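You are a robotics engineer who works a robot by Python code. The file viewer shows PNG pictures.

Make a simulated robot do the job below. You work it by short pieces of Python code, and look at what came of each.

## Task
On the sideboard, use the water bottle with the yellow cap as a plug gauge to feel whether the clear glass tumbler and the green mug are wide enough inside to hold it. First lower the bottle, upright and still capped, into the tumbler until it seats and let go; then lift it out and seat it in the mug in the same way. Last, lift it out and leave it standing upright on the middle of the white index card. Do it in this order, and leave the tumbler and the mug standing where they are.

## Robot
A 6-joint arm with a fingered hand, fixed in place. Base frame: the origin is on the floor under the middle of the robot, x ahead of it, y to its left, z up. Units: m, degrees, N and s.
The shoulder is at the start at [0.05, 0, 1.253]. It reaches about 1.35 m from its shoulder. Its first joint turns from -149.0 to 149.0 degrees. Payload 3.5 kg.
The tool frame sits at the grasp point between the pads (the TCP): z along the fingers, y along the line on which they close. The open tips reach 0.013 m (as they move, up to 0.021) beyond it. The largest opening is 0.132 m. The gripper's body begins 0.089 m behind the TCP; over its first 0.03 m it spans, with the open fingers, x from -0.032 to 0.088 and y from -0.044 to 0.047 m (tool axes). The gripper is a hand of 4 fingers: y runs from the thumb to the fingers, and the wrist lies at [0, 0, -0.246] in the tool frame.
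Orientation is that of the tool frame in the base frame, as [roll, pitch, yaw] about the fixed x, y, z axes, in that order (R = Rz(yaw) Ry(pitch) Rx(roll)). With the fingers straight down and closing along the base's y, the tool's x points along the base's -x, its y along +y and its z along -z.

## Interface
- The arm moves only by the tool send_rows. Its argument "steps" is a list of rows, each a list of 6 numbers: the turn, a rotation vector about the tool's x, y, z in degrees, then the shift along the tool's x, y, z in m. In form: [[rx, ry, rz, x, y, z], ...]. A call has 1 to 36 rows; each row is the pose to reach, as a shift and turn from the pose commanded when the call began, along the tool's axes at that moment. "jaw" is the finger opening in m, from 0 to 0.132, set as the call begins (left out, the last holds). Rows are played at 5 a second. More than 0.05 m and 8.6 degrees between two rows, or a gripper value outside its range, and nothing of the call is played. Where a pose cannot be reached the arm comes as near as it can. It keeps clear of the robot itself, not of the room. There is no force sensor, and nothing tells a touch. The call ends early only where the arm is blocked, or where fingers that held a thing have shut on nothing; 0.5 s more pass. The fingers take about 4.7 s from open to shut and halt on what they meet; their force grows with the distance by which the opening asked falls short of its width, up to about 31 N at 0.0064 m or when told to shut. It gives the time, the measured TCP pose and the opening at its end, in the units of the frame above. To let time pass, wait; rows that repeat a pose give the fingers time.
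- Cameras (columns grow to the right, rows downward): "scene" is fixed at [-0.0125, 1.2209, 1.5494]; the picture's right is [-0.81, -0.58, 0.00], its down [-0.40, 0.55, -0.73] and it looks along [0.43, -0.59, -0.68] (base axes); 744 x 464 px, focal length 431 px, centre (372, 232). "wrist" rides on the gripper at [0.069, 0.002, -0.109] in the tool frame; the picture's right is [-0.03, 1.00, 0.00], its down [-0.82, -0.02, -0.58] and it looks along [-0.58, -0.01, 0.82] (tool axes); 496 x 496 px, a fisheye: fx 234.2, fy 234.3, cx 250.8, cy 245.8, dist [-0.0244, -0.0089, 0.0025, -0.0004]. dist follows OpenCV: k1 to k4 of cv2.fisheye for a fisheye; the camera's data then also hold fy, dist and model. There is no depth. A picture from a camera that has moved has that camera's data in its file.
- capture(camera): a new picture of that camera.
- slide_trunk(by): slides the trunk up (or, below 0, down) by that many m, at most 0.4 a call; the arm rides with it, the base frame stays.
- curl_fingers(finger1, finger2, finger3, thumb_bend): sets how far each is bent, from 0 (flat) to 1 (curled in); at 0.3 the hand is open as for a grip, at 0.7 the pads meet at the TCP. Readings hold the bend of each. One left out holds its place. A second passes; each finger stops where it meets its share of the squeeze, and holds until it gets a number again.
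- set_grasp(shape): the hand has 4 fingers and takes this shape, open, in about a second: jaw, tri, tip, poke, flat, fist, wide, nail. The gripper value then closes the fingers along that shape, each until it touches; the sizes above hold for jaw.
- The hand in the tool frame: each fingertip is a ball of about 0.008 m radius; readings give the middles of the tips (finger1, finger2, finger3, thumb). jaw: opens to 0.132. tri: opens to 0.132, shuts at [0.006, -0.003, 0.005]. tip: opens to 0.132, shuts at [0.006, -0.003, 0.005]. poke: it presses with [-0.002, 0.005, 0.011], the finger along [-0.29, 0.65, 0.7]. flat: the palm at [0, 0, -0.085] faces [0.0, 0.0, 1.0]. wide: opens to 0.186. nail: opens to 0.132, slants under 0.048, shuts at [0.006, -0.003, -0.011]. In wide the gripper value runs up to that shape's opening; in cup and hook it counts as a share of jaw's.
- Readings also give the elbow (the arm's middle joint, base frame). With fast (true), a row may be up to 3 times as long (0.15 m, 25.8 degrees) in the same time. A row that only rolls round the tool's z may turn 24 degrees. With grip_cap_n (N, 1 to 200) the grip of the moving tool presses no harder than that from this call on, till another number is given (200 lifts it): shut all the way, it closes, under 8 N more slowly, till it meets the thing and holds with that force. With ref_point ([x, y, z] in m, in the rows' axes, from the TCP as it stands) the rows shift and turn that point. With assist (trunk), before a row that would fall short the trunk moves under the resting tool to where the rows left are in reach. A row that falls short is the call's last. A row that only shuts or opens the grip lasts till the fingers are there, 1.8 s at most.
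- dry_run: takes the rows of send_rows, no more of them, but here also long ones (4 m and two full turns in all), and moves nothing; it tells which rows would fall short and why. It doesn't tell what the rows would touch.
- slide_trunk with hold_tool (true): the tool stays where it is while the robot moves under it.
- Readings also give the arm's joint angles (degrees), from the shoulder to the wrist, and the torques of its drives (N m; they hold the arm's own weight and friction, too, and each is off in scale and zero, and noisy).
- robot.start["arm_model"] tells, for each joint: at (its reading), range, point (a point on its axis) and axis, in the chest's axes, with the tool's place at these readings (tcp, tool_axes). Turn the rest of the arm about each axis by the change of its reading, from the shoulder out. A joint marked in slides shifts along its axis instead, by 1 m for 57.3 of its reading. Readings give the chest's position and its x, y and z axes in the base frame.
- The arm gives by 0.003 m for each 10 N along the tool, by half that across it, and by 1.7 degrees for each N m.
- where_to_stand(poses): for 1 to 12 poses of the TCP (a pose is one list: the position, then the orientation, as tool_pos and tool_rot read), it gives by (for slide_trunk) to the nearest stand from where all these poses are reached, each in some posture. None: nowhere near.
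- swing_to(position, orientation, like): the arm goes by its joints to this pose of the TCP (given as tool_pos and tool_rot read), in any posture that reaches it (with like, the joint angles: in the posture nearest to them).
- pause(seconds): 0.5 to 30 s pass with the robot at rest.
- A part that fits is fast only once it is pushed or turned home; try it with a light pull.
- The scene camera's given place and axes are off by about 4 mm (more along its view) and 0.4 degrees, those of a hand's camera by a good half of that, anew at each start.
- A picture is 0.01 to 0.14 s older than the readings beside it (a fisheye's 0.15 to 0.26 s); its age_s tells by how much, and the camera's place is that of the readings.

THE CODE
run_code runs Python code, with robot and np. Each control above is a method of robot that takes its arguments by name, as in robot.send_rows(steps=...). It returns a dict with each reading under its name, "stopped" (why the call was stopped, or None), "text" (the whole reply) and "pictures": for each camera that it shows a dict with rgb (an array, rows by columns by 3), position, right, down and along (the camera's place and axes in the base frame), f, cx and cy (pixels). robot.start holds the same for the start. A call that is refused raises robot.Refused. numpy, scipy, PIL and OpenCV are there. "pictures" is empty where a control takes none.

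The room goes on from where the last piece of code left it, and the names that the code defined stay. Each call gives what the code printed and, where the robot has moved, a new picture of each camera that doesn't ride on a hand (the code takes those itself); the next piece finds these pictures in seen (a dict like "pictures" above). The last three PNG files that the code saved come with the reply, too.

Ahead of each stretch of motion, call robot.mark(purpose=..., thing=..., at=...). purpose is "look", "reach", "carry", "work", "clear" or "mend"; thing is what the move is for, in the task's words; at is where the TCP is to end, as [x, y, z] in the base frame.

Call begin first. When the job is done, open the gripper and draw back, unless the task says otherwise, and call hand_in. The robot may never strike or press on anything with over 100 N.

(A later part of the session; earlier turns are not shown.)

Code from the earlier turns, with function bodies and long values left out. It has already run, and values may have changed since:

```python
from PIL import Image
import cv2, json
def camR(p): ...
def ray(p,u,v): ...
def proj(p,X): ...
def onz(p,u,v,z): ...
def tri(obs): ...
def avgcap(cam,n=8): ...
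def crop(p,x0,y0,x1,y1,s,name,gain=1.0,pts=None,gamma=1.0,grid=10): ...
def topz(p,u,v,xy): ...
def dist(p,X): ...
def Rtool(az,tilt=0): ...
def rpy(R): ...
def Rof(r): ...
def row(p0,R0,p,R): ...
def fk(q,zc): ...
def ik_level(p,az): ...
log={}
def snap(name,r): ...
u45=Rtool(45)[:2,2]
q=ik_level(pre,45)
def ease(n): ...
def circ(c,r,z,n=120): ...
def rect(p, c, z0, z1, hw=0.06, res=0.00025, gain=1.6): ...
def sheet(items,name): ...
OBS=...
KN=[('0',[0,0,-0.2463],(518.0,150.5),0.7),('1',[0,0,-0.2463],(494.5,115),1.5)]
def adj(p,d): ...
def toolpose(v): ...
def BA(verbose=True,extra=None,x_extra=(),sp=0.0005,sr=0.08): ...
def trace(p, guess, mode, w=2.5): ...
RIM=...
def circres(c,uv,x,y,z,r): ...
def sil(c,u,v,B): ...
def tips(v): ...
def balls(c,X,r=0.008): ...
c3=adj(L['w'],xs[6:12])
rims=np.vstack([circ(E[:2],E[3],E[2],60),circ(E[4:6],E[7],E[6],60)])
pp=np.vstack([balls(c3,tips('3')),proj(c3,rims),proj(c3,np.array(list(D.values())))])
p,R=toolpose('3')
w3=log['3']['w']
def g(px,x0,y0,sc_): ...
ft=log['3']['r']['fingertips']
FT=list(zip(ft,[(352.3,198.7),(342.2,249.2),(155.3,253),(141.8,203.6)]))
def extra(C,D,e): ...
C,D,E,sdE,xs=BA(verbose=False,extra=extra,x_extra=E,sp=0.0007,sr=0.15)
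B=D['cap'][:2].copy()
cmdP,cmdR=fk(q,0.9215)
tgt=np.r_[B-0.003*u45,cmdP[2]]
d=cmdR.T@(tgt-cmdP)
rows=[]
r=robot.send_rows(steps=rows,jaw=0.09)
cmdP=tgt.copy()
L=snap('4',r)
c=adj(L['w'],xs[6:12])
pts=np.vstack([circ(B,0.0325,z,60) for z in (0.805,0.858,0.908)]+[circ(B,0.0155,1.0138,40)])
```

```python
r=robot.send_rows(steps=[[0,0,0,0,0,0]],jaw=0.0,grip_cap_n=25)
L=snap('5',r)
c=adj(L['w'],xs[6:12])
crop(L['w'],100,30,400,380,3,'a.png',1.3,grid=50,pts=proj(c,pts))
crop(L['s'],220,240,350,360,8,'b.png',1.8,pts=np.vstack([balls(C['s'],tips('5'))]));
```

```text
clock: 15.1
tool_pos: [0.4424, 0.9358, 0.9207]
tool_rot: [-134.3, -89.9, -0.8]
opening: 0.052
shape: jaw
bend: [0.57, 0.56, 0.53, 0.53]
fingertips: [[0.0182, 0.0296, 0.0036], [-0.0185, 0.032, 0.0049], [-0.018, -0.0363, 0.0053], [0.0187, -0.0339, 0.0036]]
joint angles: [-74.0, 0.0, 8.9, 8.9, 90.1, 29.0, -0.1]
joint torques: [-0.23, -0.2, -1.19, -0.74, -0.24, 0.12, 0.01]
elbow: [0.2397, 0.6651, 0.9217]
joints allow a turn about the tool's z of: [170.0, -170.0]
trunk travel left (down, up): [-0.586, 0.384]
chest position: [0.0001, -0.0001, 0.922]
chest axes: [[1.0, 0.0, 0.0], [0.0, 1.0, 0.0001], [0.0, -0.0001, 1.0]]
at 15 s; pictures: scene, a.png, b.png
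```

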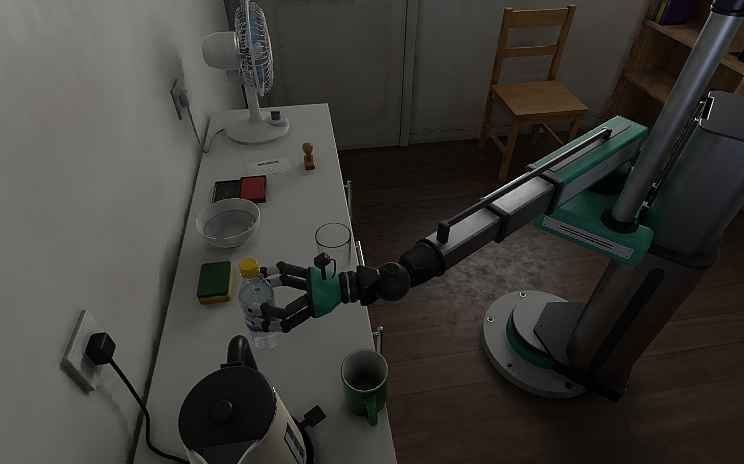

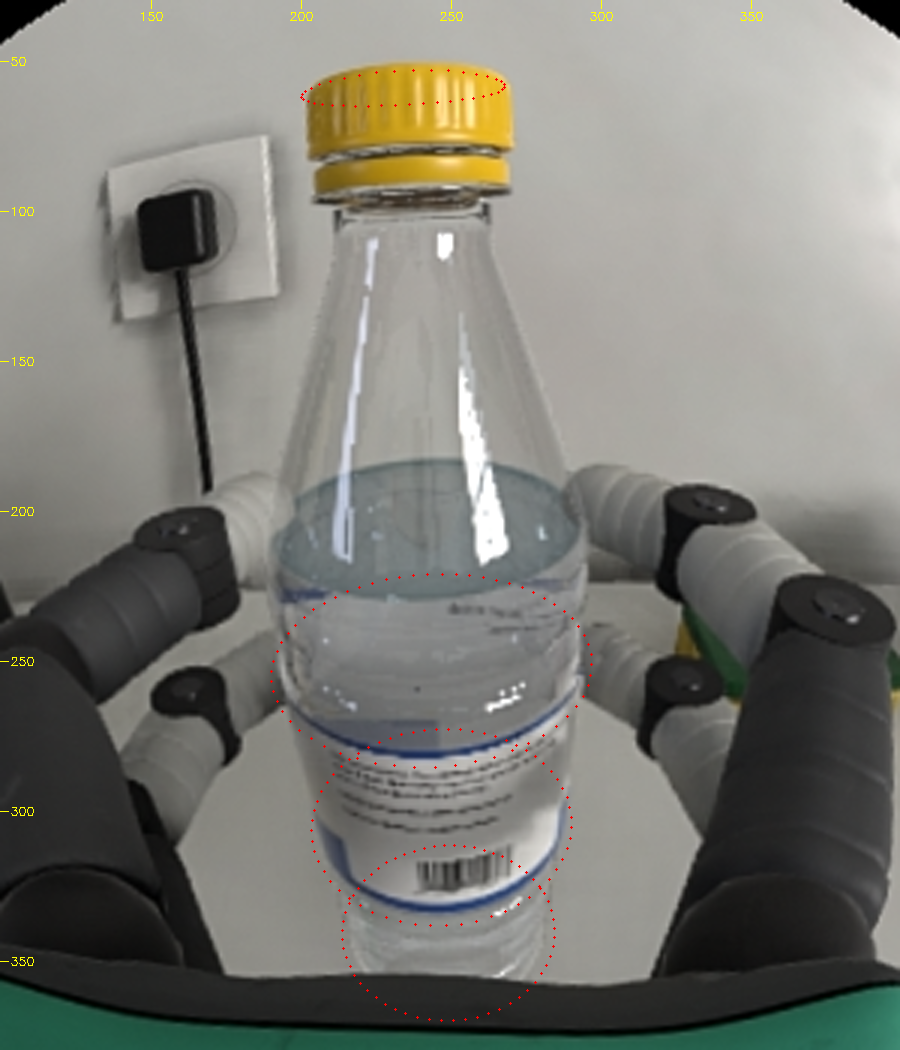

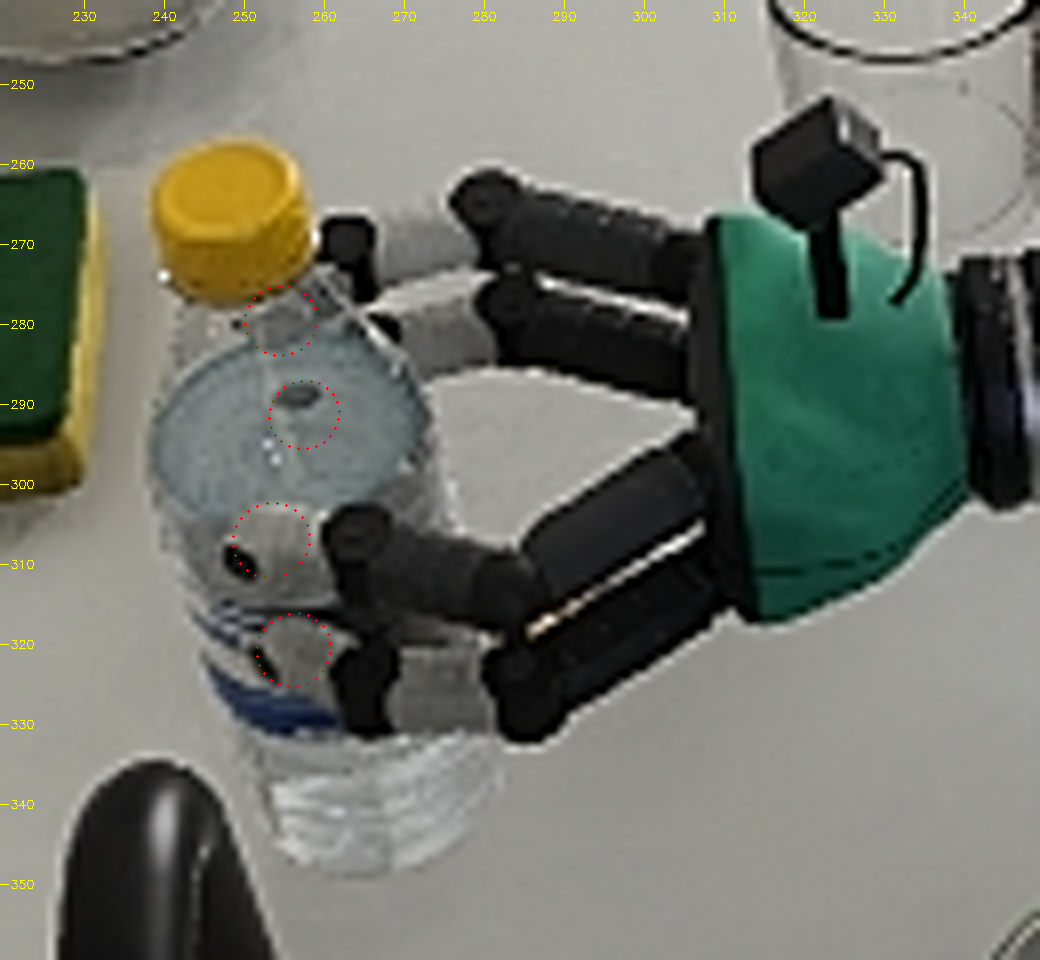

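```python
T=E[:2].copy(); M=E[4:6].copy()
robot.mark(purpose='carry',thing='water bottle into the clear glass tumbler',at=[float(T[0]-0.001),float(T[1]-0.002),0.927])
r=robot.slide_trunk(by=0.11)
L=snap('6',r)
sheet([(log['4']['w'],170,35,320,370,3,1.3,1,None),(log['5']['w'],170,35,320,370,3,1.3,1,None),(L['w'],170,35,320,370,3,1.3,1,None)],'a.png')
crop(L['s'],200,190,330,330,8,'b.png',1.8,pts=proj(C['s'],pts+[0,0,0.11]));
print(toolpose('6')[1].round(4))
```

```text
clock: 16.9
tool_pos: [0.4418, 0.937, 1.0313]
tool_rot: [-44.5, -89.9, -90.5]
opening: 0.052
shape: jaw
bend: [0.57, 0.56, 0.53, 0.53]
fingertips: [[0.0182, 0.0296, 0.0036], [-0.0185, 0.032, 0.0049], [-0.018, -0.0363, 0.0053], [0.0187, -0.0339, 0.0036]]
joint angles: [-74.0, 0.0, 8.9, 8.9, 89.8, 29.0, 0.2]
joint torques: [0.17, -0.2, 0.03, -0.02, -0.95, -0.01, 0.05]
elbow: [0.241, 0.6677, 1.0299]
trunk travel left (down, up): [-0.696, 0.274]
chest position: [0.0013, -0.0003, 1.0307]
chest axes: [[1.0, 0.0, -0.0002], [0.0, 1.0, -0.0004], [0.0002, 0.0004, 1.0]]
[[-0.      0.7071  0.7071]
 [-0.0017 -0.7071  0.7071]
 [ 1.     -0.0012  0.0012]]
at 17 s; pictures: scene, a.png, b.png
```

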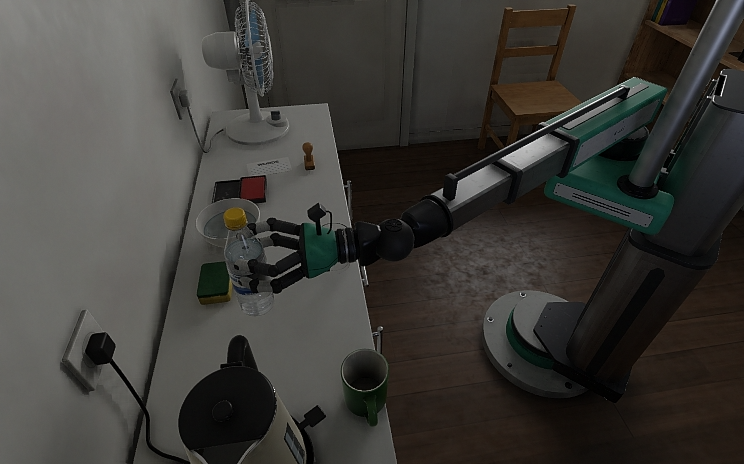

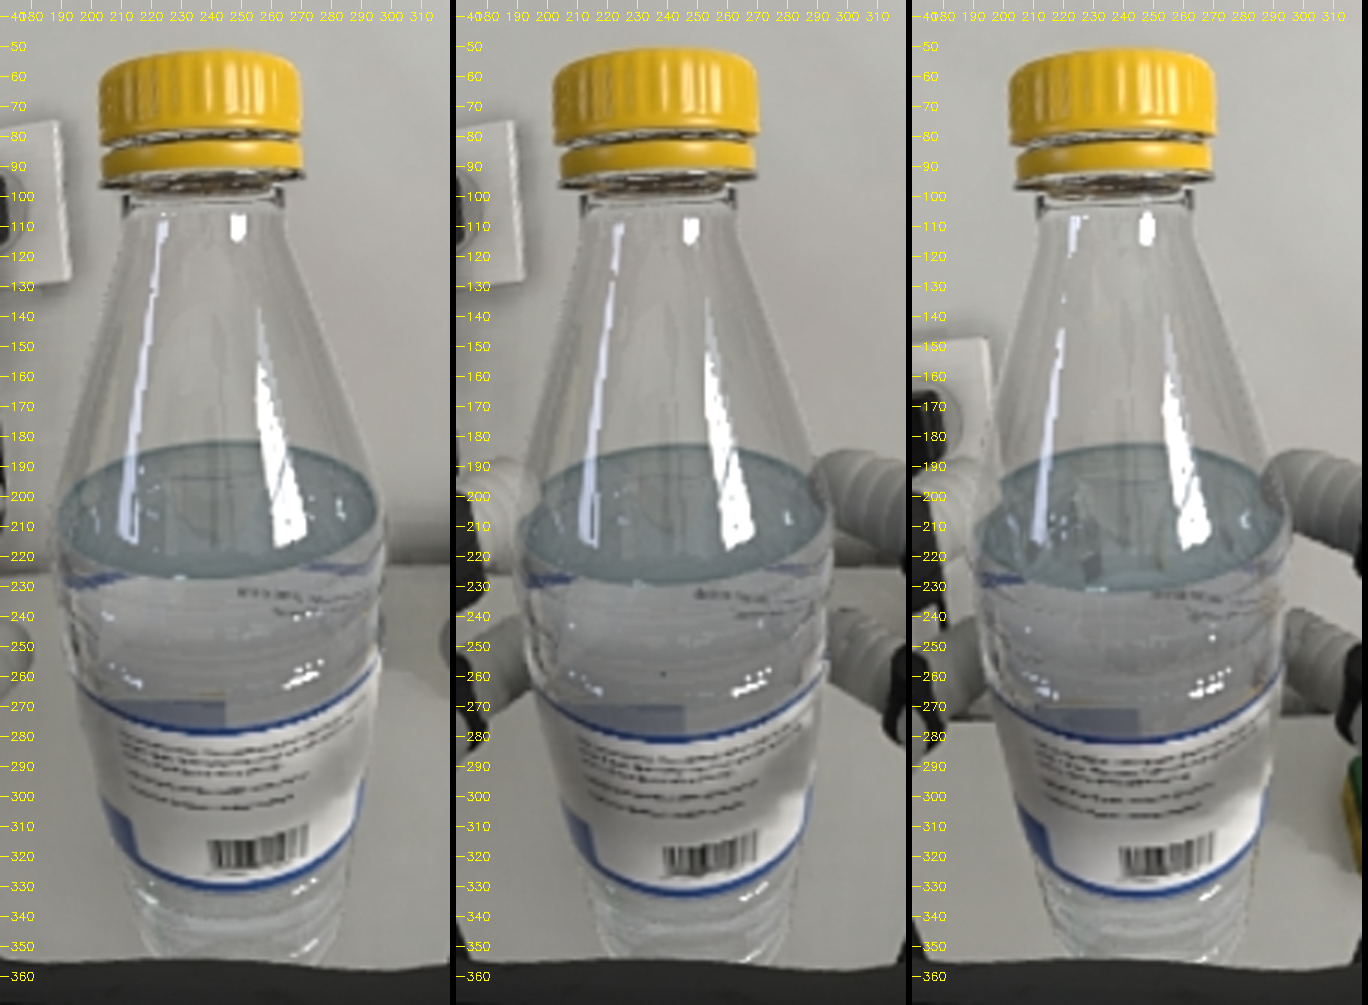

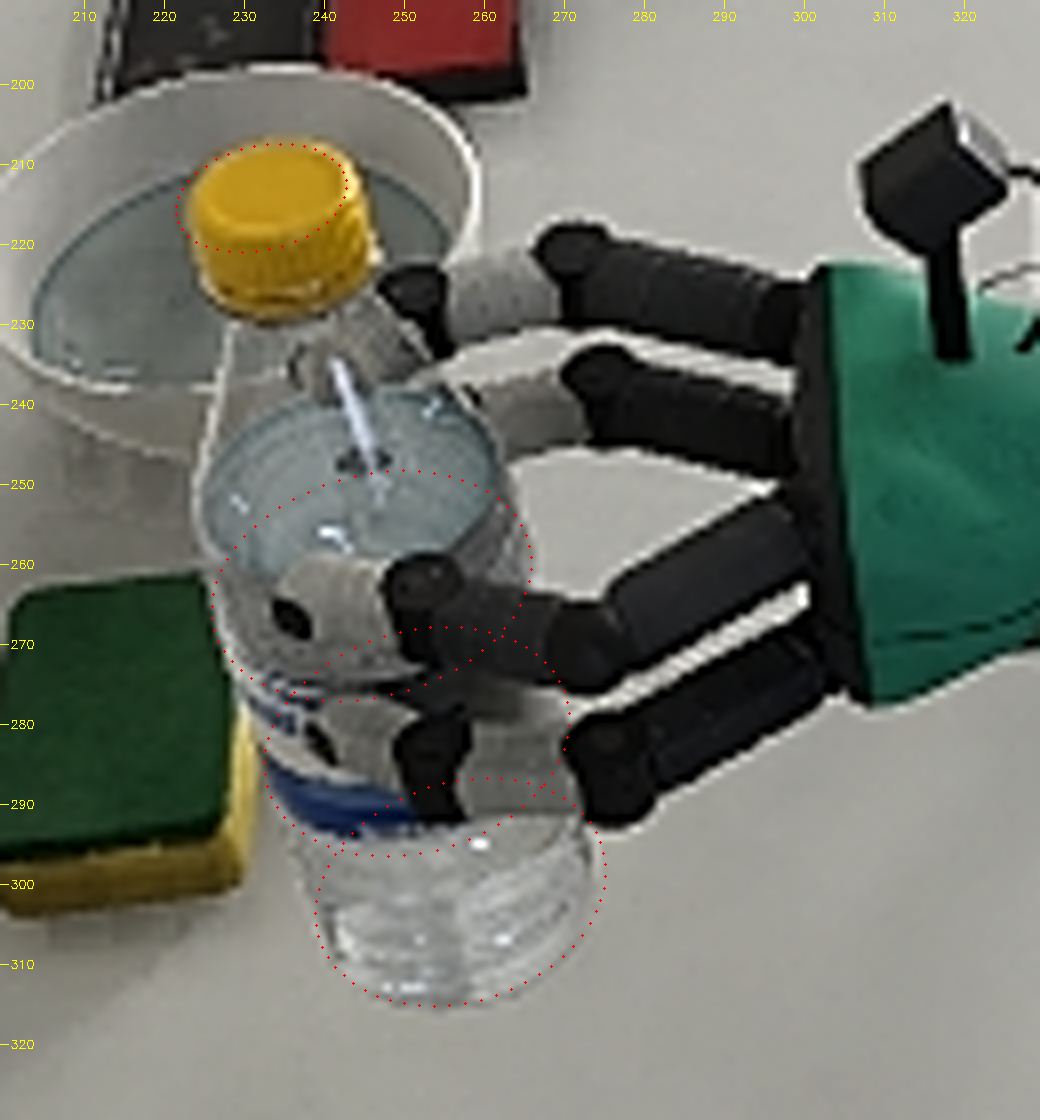

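```python
def SC(v): c=dict(C['s']);c['rgb']=log[v]['s']['rgb'];return c
def WC(v): return adj(log[v]['w'],xs[6:12])
def rect2(p,c,z0,z1,gain=1.8,off=0,hw=0.05,res=0.00025,lines=(-0.0325,0,0.0325)):
    p=dict(p);p['rgb']=(p['rgb']-off)
    im=rect(p,c,z0,z1,hw=hw,res=res,gain=gain).copy()
    for x in lines: im[::6,int(round((x+hw)/res))]=(255,0,0)
    for k in range(int(np.ceil(z0*50)),int(z1*50)+1):
        Y=int((z1-k/50)/res);cv2.line(im,(0,Y),(10,Y),(255,255,0));cv2.putText(im,'%.2f'%(k/50),(12,Y+4),0,0.4,(255,255,0))
    return im
Image.fromarray(np.hstack([rect2(SC('0'),B,0.75,1.04,3,40),rect2(SC('5'),B,0.75,1.04,3,40),rect2(SC('6'),B,0.86,1.15,3,40)[:1160]] if False else [i[:1160] for i in (rect2(SC('0'),B,0.75,1.04,3,40),rect2(SC('5'),B,0.75,1.04,3,40),rect2(SC('6'),B,0.86,1.15,3,40))])).save('a.png')
dd=dict(SC('6'));dd['rgb']=128+5*(log['6']['s']['rgb']-log['0']['s']['rgb'])
crop(dd,225,270,295,360,12,'b.png',1,pts=proj(C['s'],np.vstack([circ(B,0.0325,0.805,60),circ(B,0.0325,0.915,60)])));
```

```text
at 17 s; pictures: a.png, b.png
```

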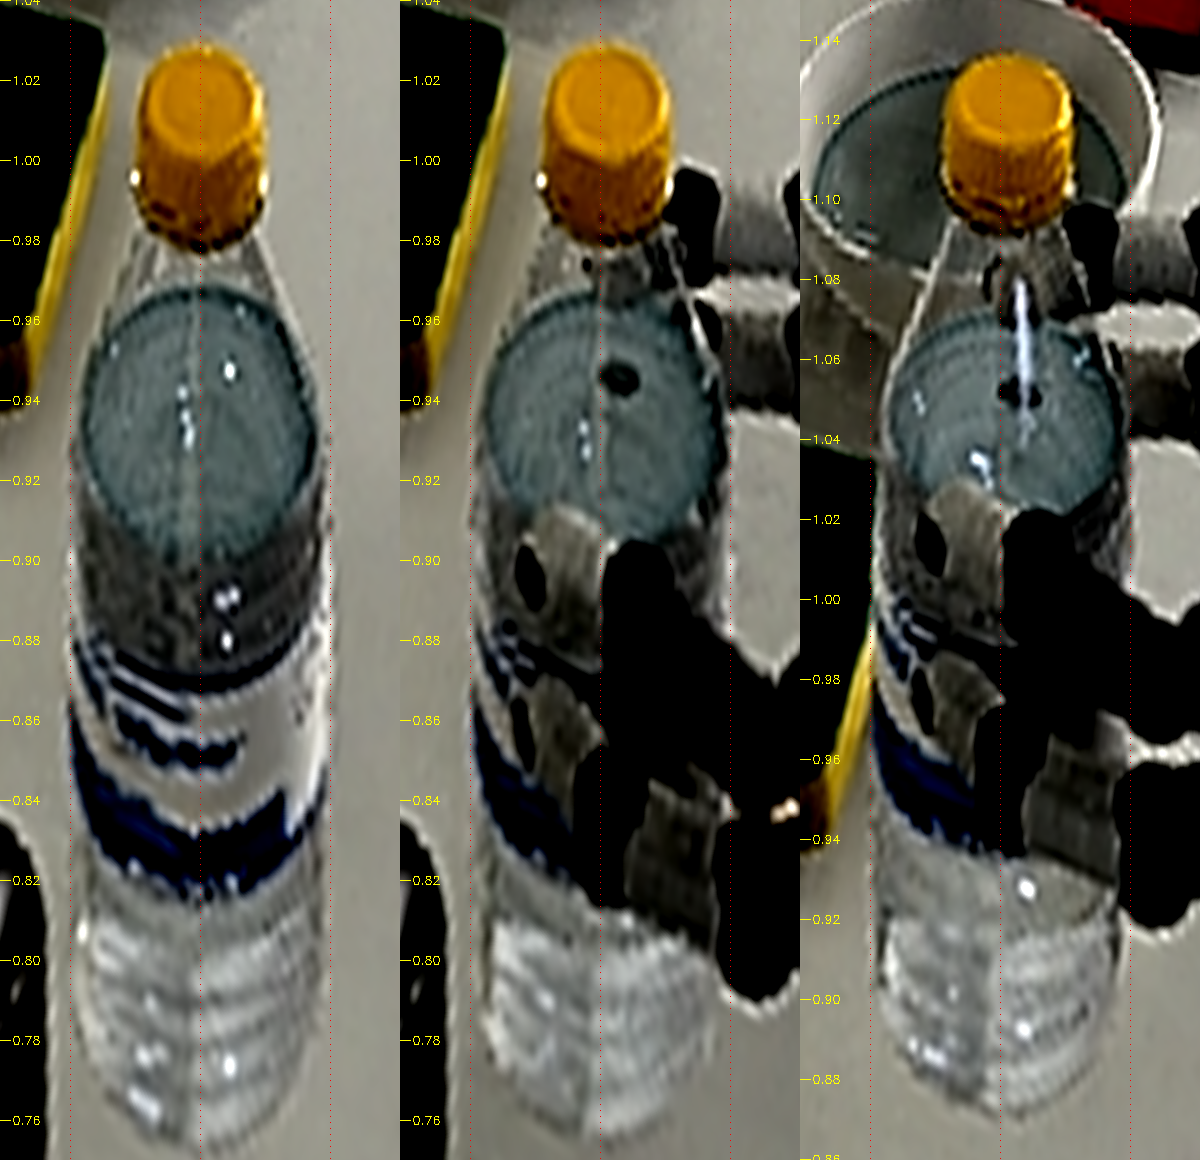

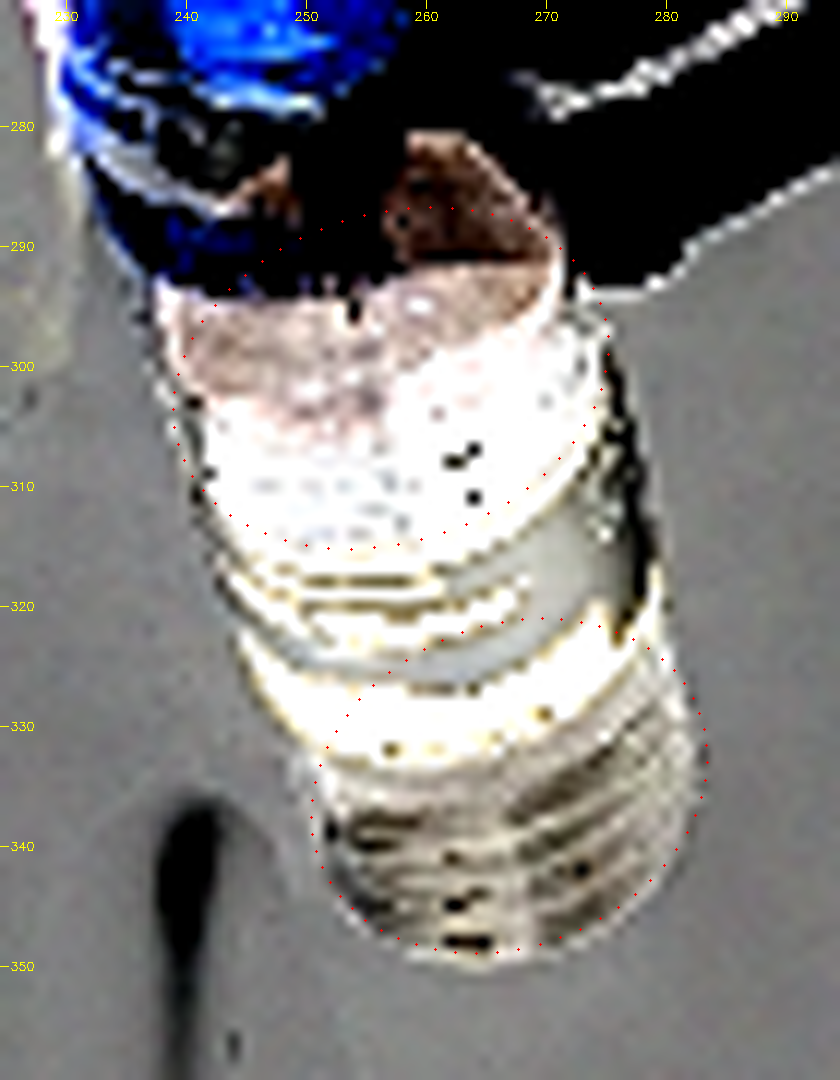

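```python
cmdP[2]=1.0315
def line_rows(dxy,n):
    d=cmdR.T@np.r_[dxy,0]
    return [[0,0,0,0,float(d[1]*t),float(d[2]*t)] for t in ease(n)]
rows=line_rows(T-B,14)
print(robot.dry_run(steps=rows)['text'])
r=robot.send_rows(steps=rows); cmdP[:2]+=T-B; print(cmdP)
L=snap('7',r)
def bpts(c,z0): return np.vstack([circ(c,0.0325,z0+h,60) for h in (0.006,0.059,0.109)]+[circ(c,0.0155,z0+0.2148,40)])
crop(L['w'],150,200,350,380,6,'a.png',1.3,grid=20,pts=proj(WC('7'),circ(T,E[3],E[2],90)))
Image.fromarray(np.hstack([rect2(SC('0'),T,0.76,1.15,2.5,30,res=0.0003,lines=(-0.039,-0.0325,0,0.0325,0.039)),rect2(SC('7'),T,0.76,1.15,2.5,30,res=0.0003,lines=(-0.039,-0.0325,0,0.0325,0.039))])).save('b.png')
```

```text
every row is in reach
fingertips at the last pose, as now bent (base frame): [[0.484, 0.68, 1.049], [0.486, 0.679, 1.013], [0.438, 0.727, 1.013], [0.438, 0.725, 1.05]]
[0.45900411 0.69913261 1.0315    ]
clock: 20.1
tool_pos: [0.4604, 0.6988, 1.0324]
tool_rot: [-23.7, -89.9, -111.1]
opening: 0.052
shape: jaw
bend: [0.57, 0.56, 0.53, 0.53]
fingertips: [[0.0182, 0.0296, 0.0036], [-0.0185, 0.032, 0.0049], [-0.018, -0.0363, 0.0053], [0.0187, -0.0339, 0.0036]]
joint angles: [-65.9, 0.0, 2.7, 2.7, 89.6, 20.8, 0.4]
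joint torques: [0.56, -0.19, 0.02, -0.05, -0.69, 0.06, 0.04]
elbow: [0.2425, 0.4339, 1.0305]
joints allow a turn about the tool's z of: [170.0, -170.0]
trunk travel left (down, up): [-0.696, 0.274]
chest position: [0.0012, -0.0004, 1.0307]
chest axes: [[1.0, 0.0, -0.0001], [0.0, 1.0, -0.0003], [0.0001, 0.0003, 1.0]]
at 20 s; pictures: scene, a.png, b.png
```

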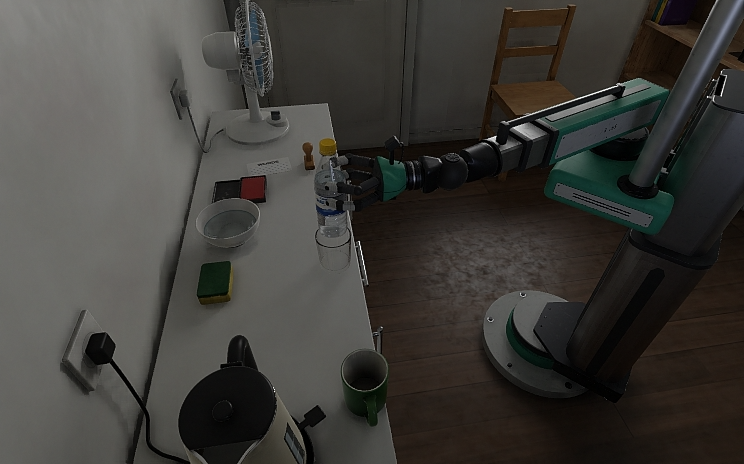

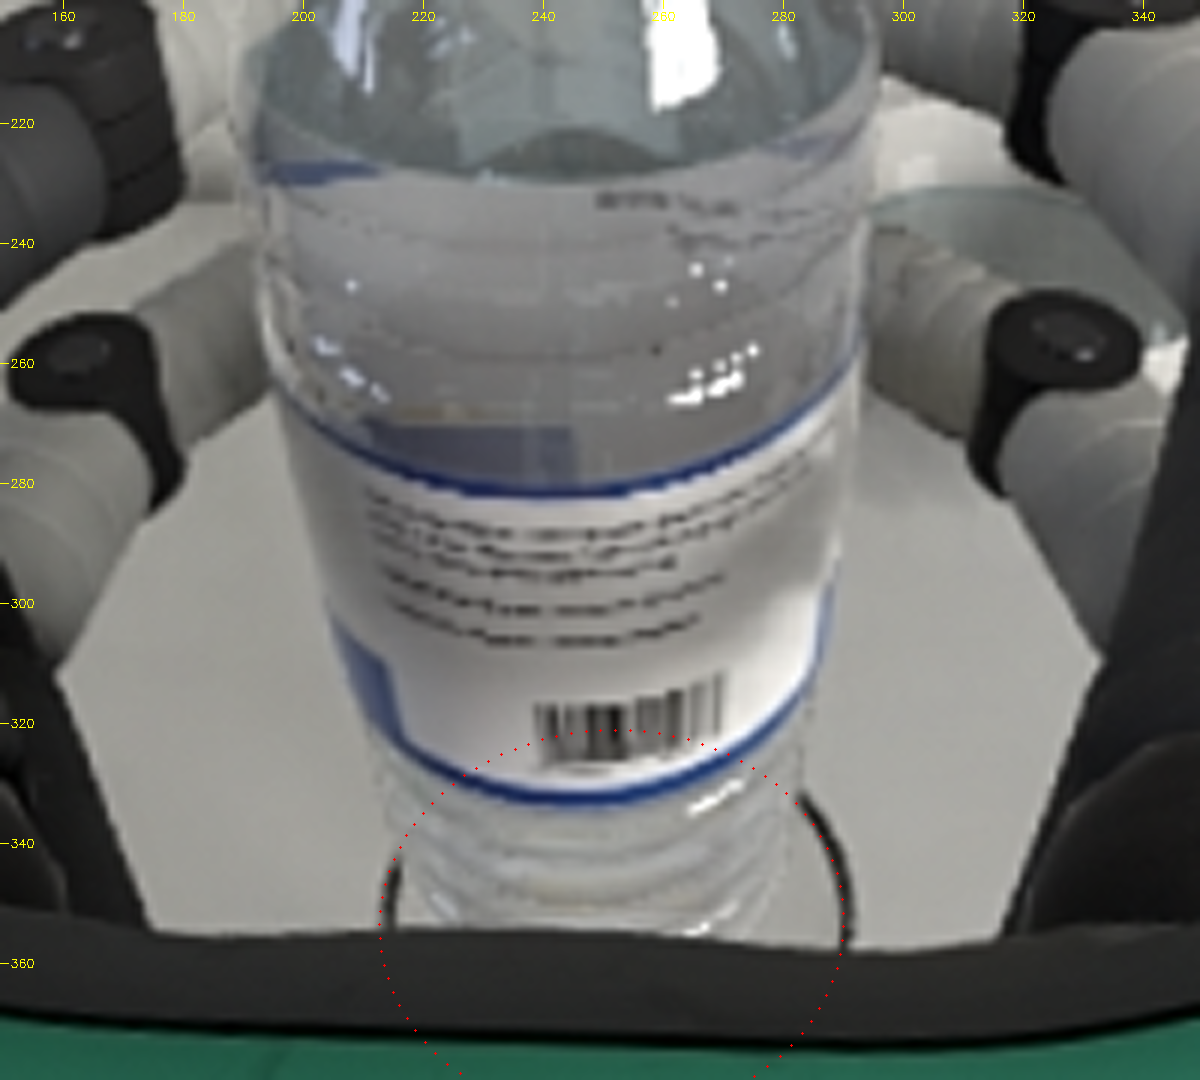

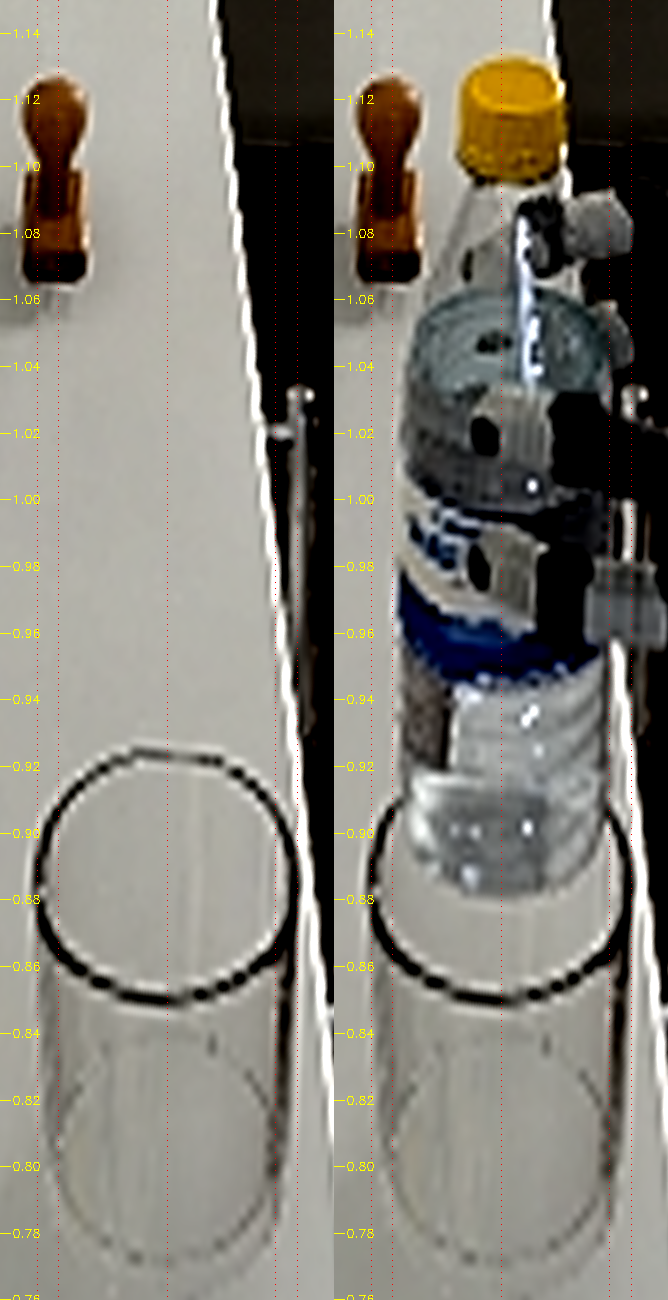

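```python
c=WC('7')
crop(L['w'],195,285,305,365,12,'a.png',1.6,grid=10)
for a,b_ in [((195.7,264),(293,256)),((204.3,303),(288.3,297)),((214.2,352),(290.5,352))]:
    s1,s2=sil(c,*a,T),sil(c,*b_,T);print(s1,s2,'left offset',(s1[0]+s2[0])/2)
dd=dict(L['w']);dd['rgb']=(L['w']['rgb']-100)*4
crop(dd,195,285,305,365,12,'b.png',1,grid=10);
```

```text
(0.0317, 1.0135) (-0.0292, 1.0147) left offset 0.0012499999999999994
(0.0322, 0.978) (-0.0292, 0.978) left offset 0.0014999999999999996
(0.0356, 0.9098) (-0.0385, 0.9046) left offset -0.00145
at 20 s; pictures: a.png, b.png
```

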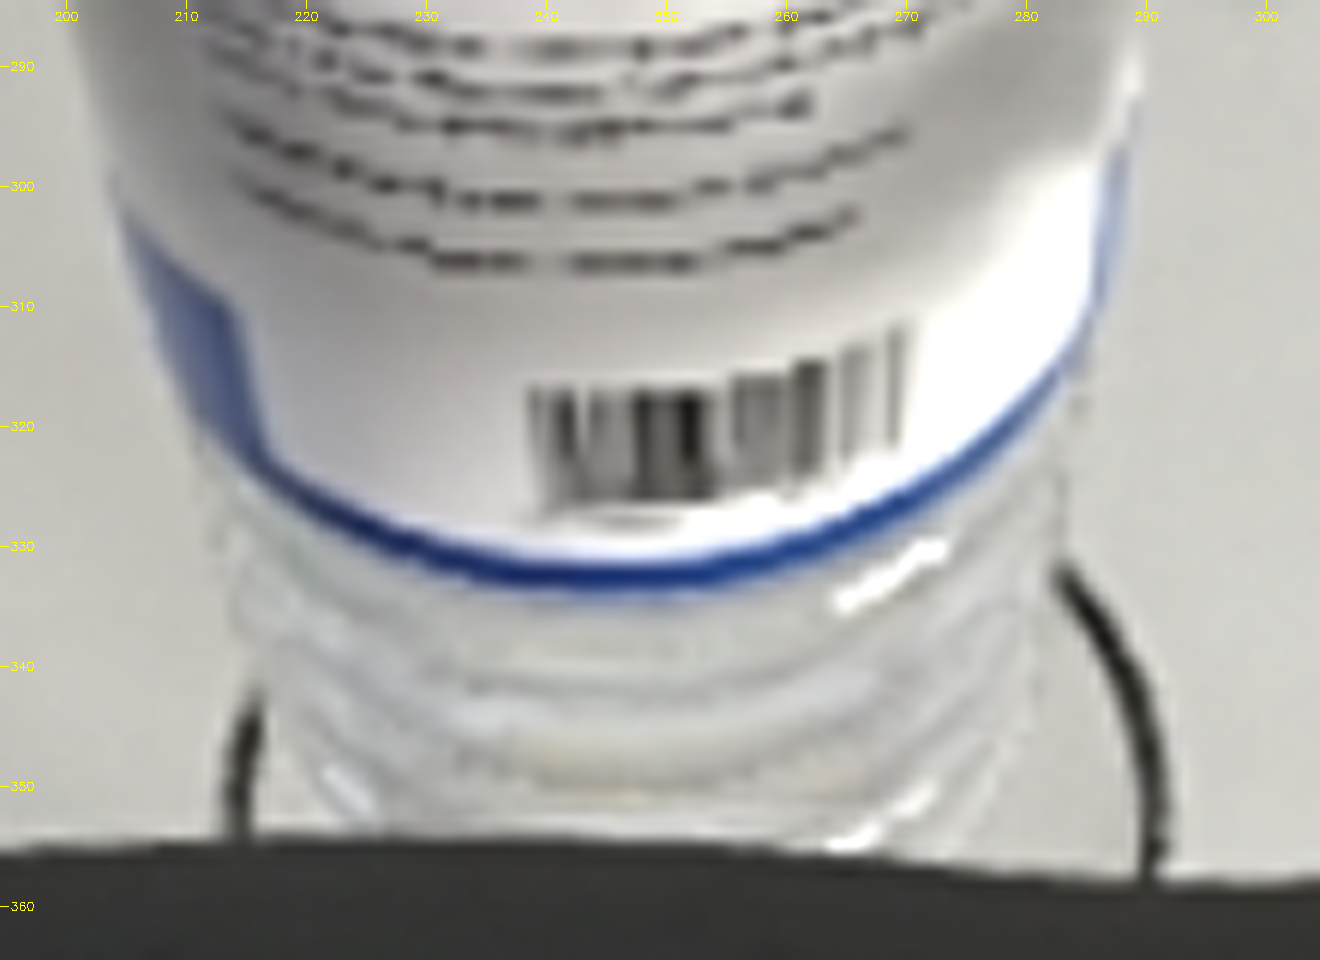

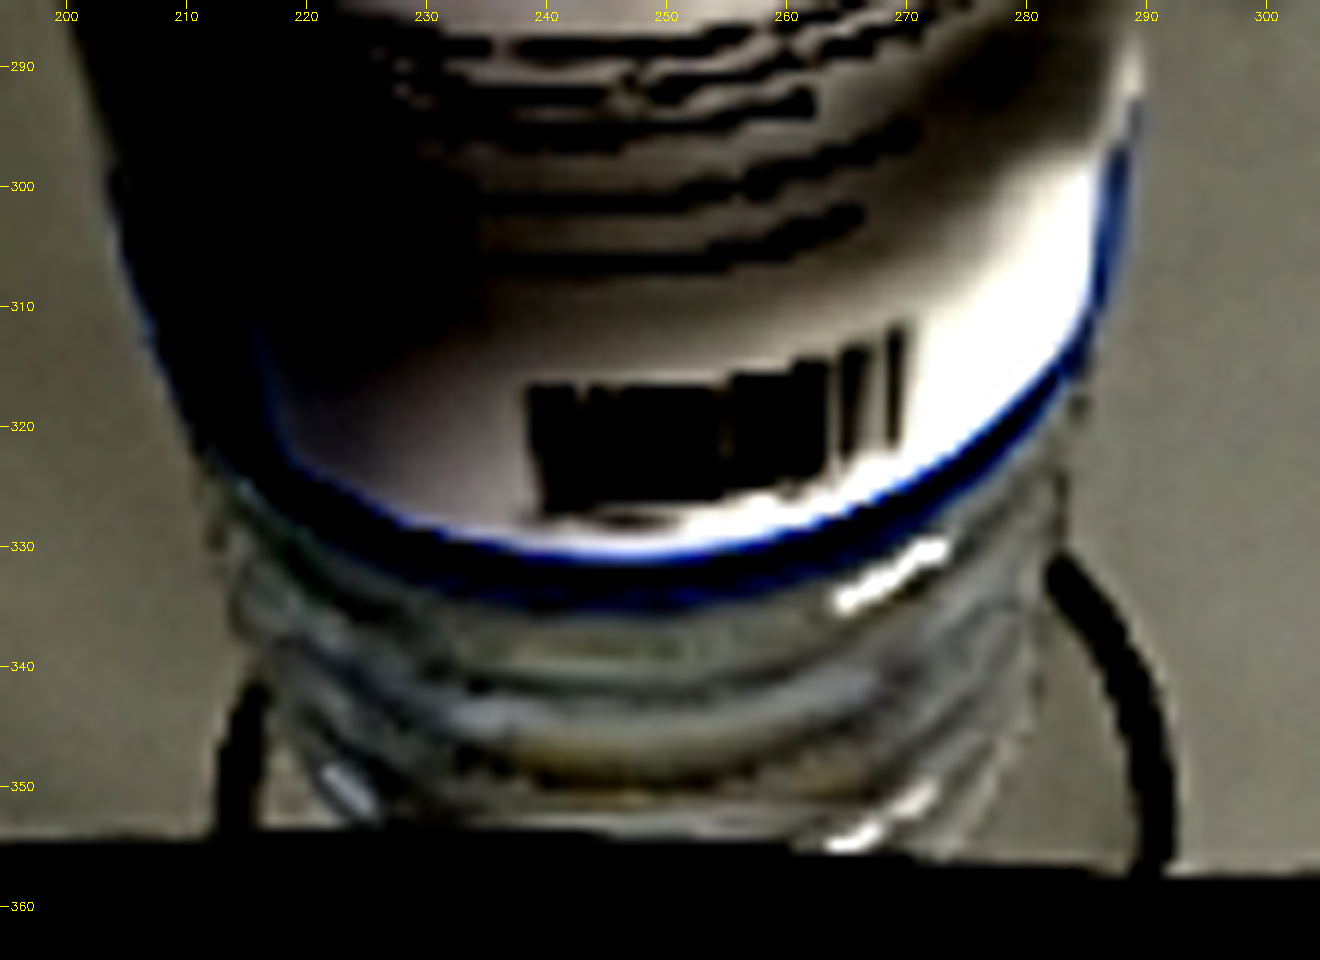

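```python
print('tumbler floor',topz(C['s'],334.5,260.2,T),topz(C['0'],239.7,318,T))
r=robot.send_rows(steps=[[0,0,0,0,0.003,0.0008]]); cmdP+=cmdR@np.array([0,0.003,0.0008])
print(r['tool_pos'],r['joint torques'])
r=robot.slide_trunk(by=-0.098)
L=snap('8',r)
crop(L['w'],150,200,350,380,6,'a.png',1.3,grid=20,pts=proj(WC('8'),circ(T,E[3],E[2],90)))
def cmp2(vs,c,name,z0=0.76,z1=1.06,res=0.0003,R=0.039,gain=2.5,off=30):
    Image.fromarray(np.hstack([rect2(SC(v),c,z0,z1,gain,off,res=res,hw=0.06,lines=(-R,-0.0325,0,0.0325,R)) for v in vs])).save(name)
cmp2(['0','8'],T,'b.png')
```

```text
tumbler floor [0.46168459 0.70176726 0.80595539] [0.46120799 0.70216654 0.80402818]
[0.4621, 0.6968, 1.0314] [0.29, -0.19, 0.1, -0.07, -0.67, -0.09, 0.04]
clock: 22.4
tool_pos: [0.461, 0.6976, 0.9341]
tool_rot: [-136.9, -89.9, 2.0]
opening: 0.052
shape: jaw
bend: [0.57, 0.56, 0.53, 0.53]
fingertips: [[0.0182, 0.0296, 0.0036], [-0.0185, 0.032, 0.0049], [-0.018, -0.0363, 0.0053], [0.0187, -0.0339, 0.0036]]
joint angles: [-65.5, 0.0, 2.7, 2.7, 90.1, 20.5, -0.1]
joint torques: [0.01, -0.19, -0.09, -0.12, -0.57, 0.03, -0.02]
elbow: [0.2484, 0.4309, 0.933]
trunk travel left (down, up): [-0.598, 0.372]
chest position: [0.0006, 0.0004, 0.9347]
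chest axes: [[1.0, 0.0, -0.0001], [0.0, 1.0, -0.0003], [0.0001, 0.0003, 1.0]]
at 22 s; pictures: scene, a.png, b.png
```

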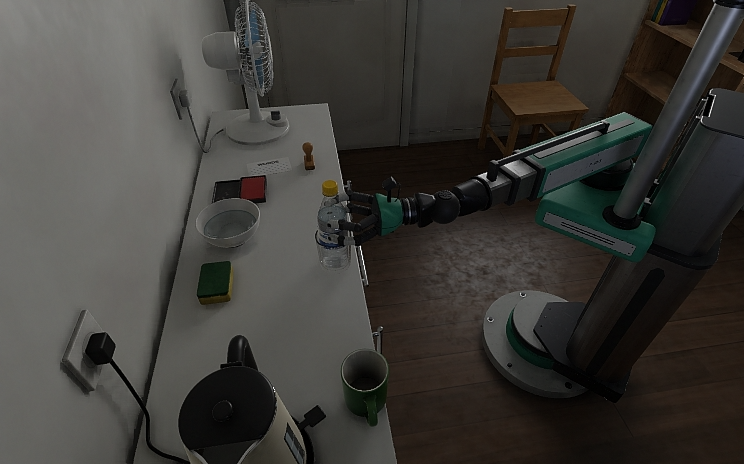

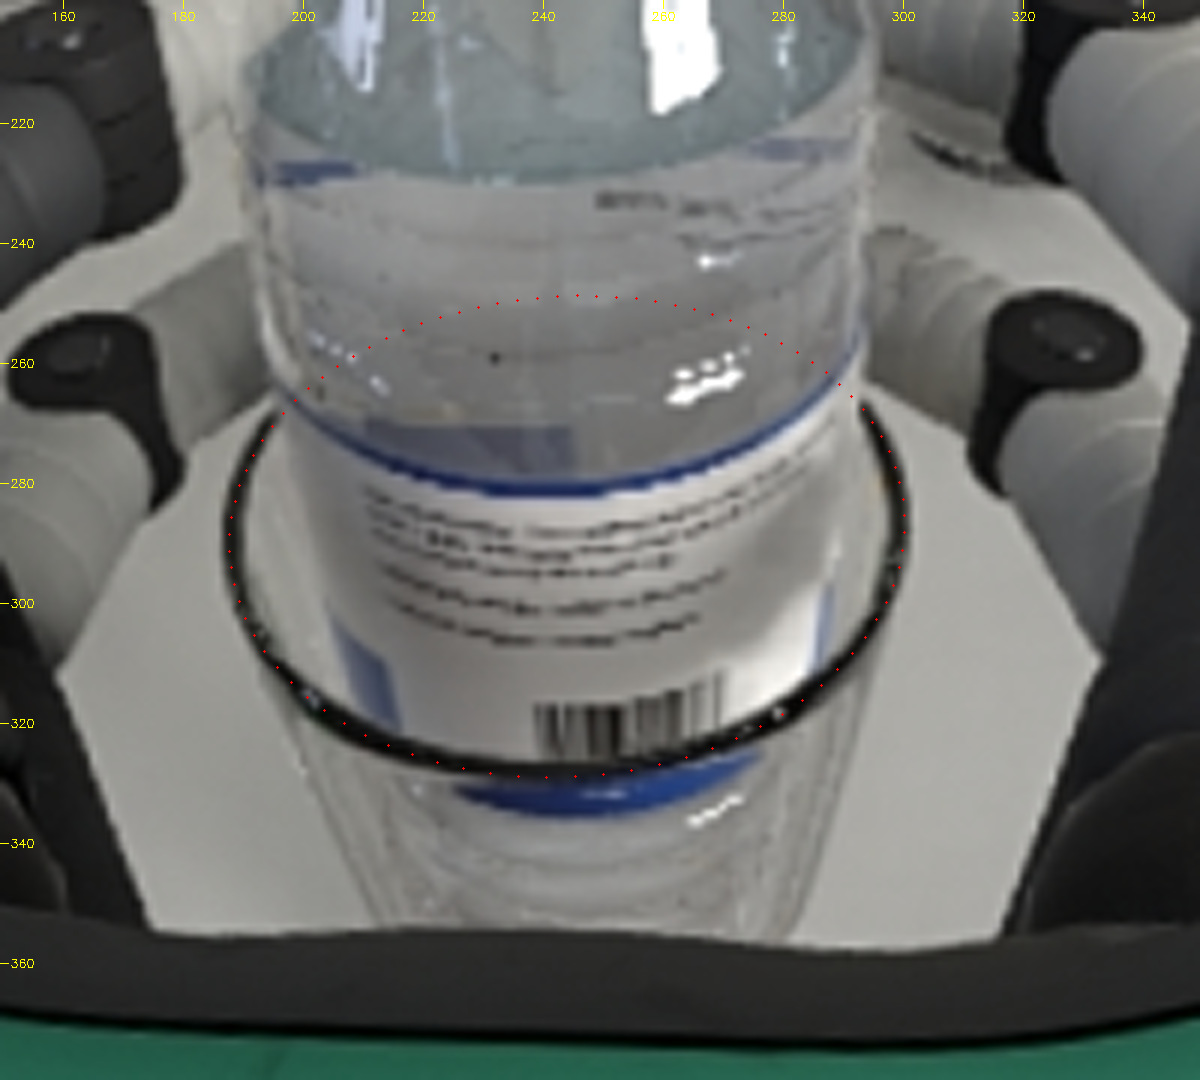

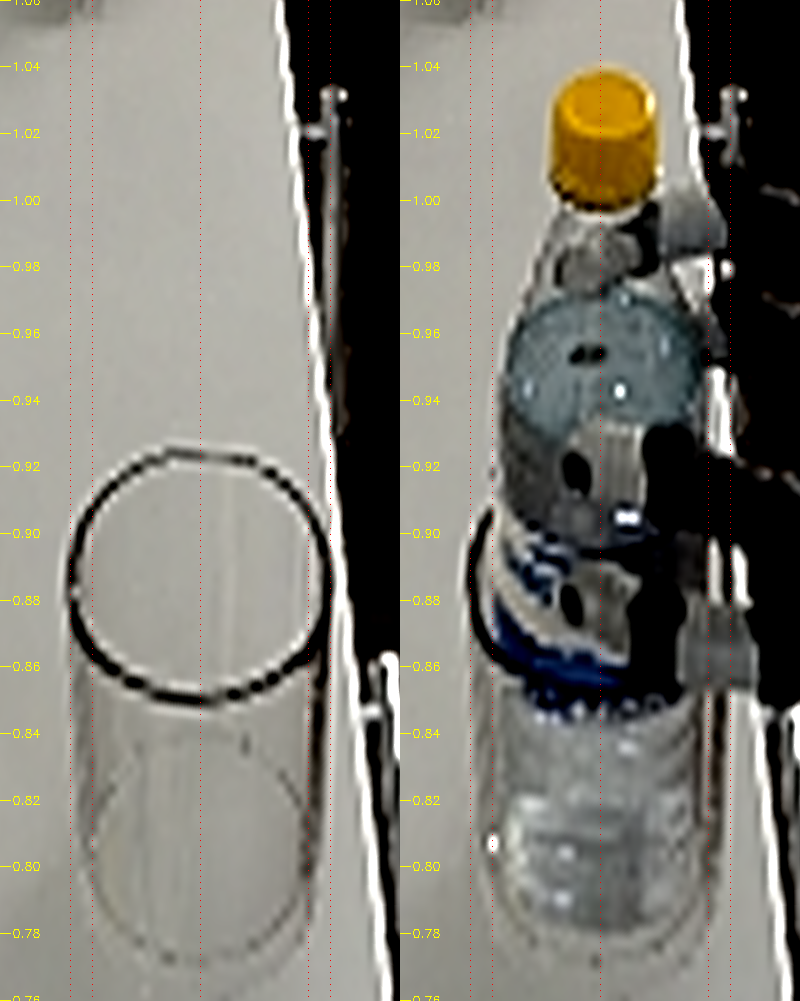

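```python
def shift(a,b,box):
    x0,y0,x1,y1=box
    A=a['rgb'].mean(2).astype(np.float32);Bm=b['rgb'].mean(2).astype(np.float32)
    W=np.array([[1,0,x0],[0,1,y0]],np.float32)
    try: cc,W=cv2.findTransformECC(A[y0:y1,x0:x1].copy(),Bm,W,cv2.MOTION_TRANSLATION,(3,100,1e-6),None,3)
    except Exception as e: return None
    return (W[:,2]-[x0,y0]).round(2),round(cc,3)
def inhand(a,b): print('label',shift(log[a]['w'],log[b]['w'],(215,272,280,308)),'cap',shift(log[a]['w'],log[b]['w'],(198,48,275,100)))
def capshift(a,b,c,z):
    u,v=proj(C['s'],[c[0],c[1],z])[0].round().astype(int); print('scene cap',shift(log[a]['s'],log[b]['s'],(u-11,v-8,u+11,v+12)),'px/mm',(proj(C['s'],[c[0],c[1],z-.001])-proj(C['s'],[c[0],c[1],z])).round(2))
r=robot.slide_trunk(by=-0.006)
L=snap('9',r)
inhand('5','6');inhand('7','8');inhand('8','9');capshift('8','9',T,1.027)
```

```text
clock: 23.2
tool_pos: [0.4622, 0.697, 0.9322]
tool_rot: [15.4, -89.6, -150.3]
opening: 0.0519
shape: jaw
bend: [0.57, 0.56, 0.53, 0.54]
fingertips: [[0.0182, 0.0296, 0.0036], [-0.0179, 0.0325, 0.0038], [-0.018, -0.0363, 0.0053], [0.0193, -0.0343, 0.0053]]
joint angles: [-65.5, 0.0, 2.8, 2.8, 89.3, 20.4, 0.5]
joint torques: [-0.41, -0.19, -5.26, -3.34, 2.27, 0.16, -0.03]
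elbow: [0.2473, 0.4311, 0.929]
trunk travel left (down, up): [-0.592, 0.378]
chest position: [-0.0017, -0.0012, 0.9301]
chest axes: [[1.0, 0.0, 0.0013], [0.0, 1.0, 0.002], [-0.0013, -0.002, 1.0]]
label (array([-0.07,  0.59]), 0.931) cap (array([0.18, 0.4 ]), 0.982)
label (array([ 0.04, -0.41]), 0.956) cap (array([ 0.05, -0.7 ]), 0.989)
label (array([-0.14, -2.13]), 0.963) cap (array([-0.2 , -2.35]), 0.983)
scene cap (array([-0.13,  0.08]), 0.993) px/mm [[0.03 0.4 ]]
at 23 s; pictures: scene
```

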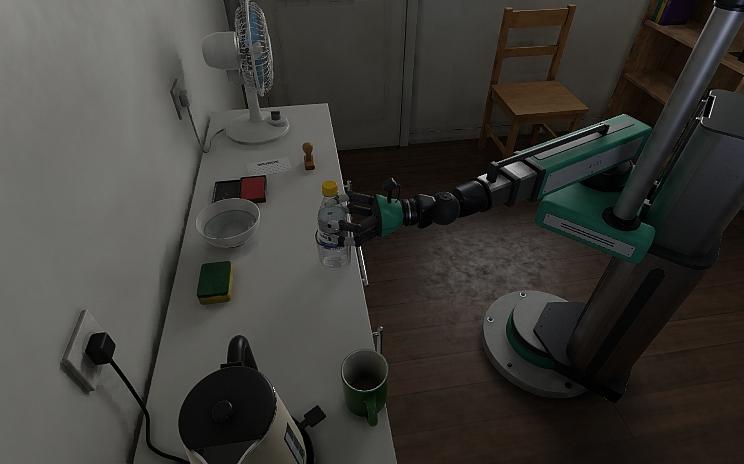

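```python
robot.mark(purpose='clear',thing='water bottle seated in the clear glass tumbler',at=[float(cmdP[0]),float(cmdP[1]),0.933])
r=robot.slide_trunk(by=0.005); print(r['tool_pos'],r['joint torques'])
r=robot.send_rows(steps=[[0,0,0,0,0,0]],jaw=0.095)
r=robot.pause(seconds=1.0)
L=snap('10',r)
crop(L['w'],100,30,400,380,3,'a.png',1.3,grid=20,pts=proj(WC('10'),circ(T,E[3],E[2],90)))
cmp2(['0','8','10'],T,'b.png'); inhand('4','10'); capshift('8','10',T,1.027)
```

```text
[0.4616, 0.6965, 0.9322] [-0.06, -0.19, -1.11, -0.8, 0.19, 0.07, 0.0]
clock: 26.4
tool_pos: [0.4616, 0.6965, 0.9318]
tool_rot: [-84.1, -89.9, -50.8]
opening: 0.0931
shape: jaw
bend: [0.41, 0.41, 0.41, 0.43]
fingertips: [[0.0178, 0.0553, 0.0063], [-0.0183, 0.0563, 0.0046], [-0.0177, -0.0562, 0.0056], [0.018, -0.0562, 0.0048]]
joint angles: [-65.5, 0.0, 2.7, 2.7, 90.0, 20.5, 0.1]
joint torques: [-0.04, -0.18, 0.03, -0.06, -0.32, 0.01, 0.0]
elbow: [0.2477, 0.4325, 0.9312]
trunk travel left (down, up): [-0.597, 0.373]
chest position: [0.0001, 0.0004, 0.9316]
chest axes: [[1.0, 0.0, 0.0], [0.0, 1.0, 0.0], [0.0, 0.0, 1.0]]
label (array([-2.1 ,  0.91]), 0.962) cap (array([-2.96, -1.15]), 0.98)
scene cap (array([-0.13,  0.11]), 0.898) px/mm [[0.03 0.4 ]]
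at 26 s; pictures: scene, a.png, b.png
```

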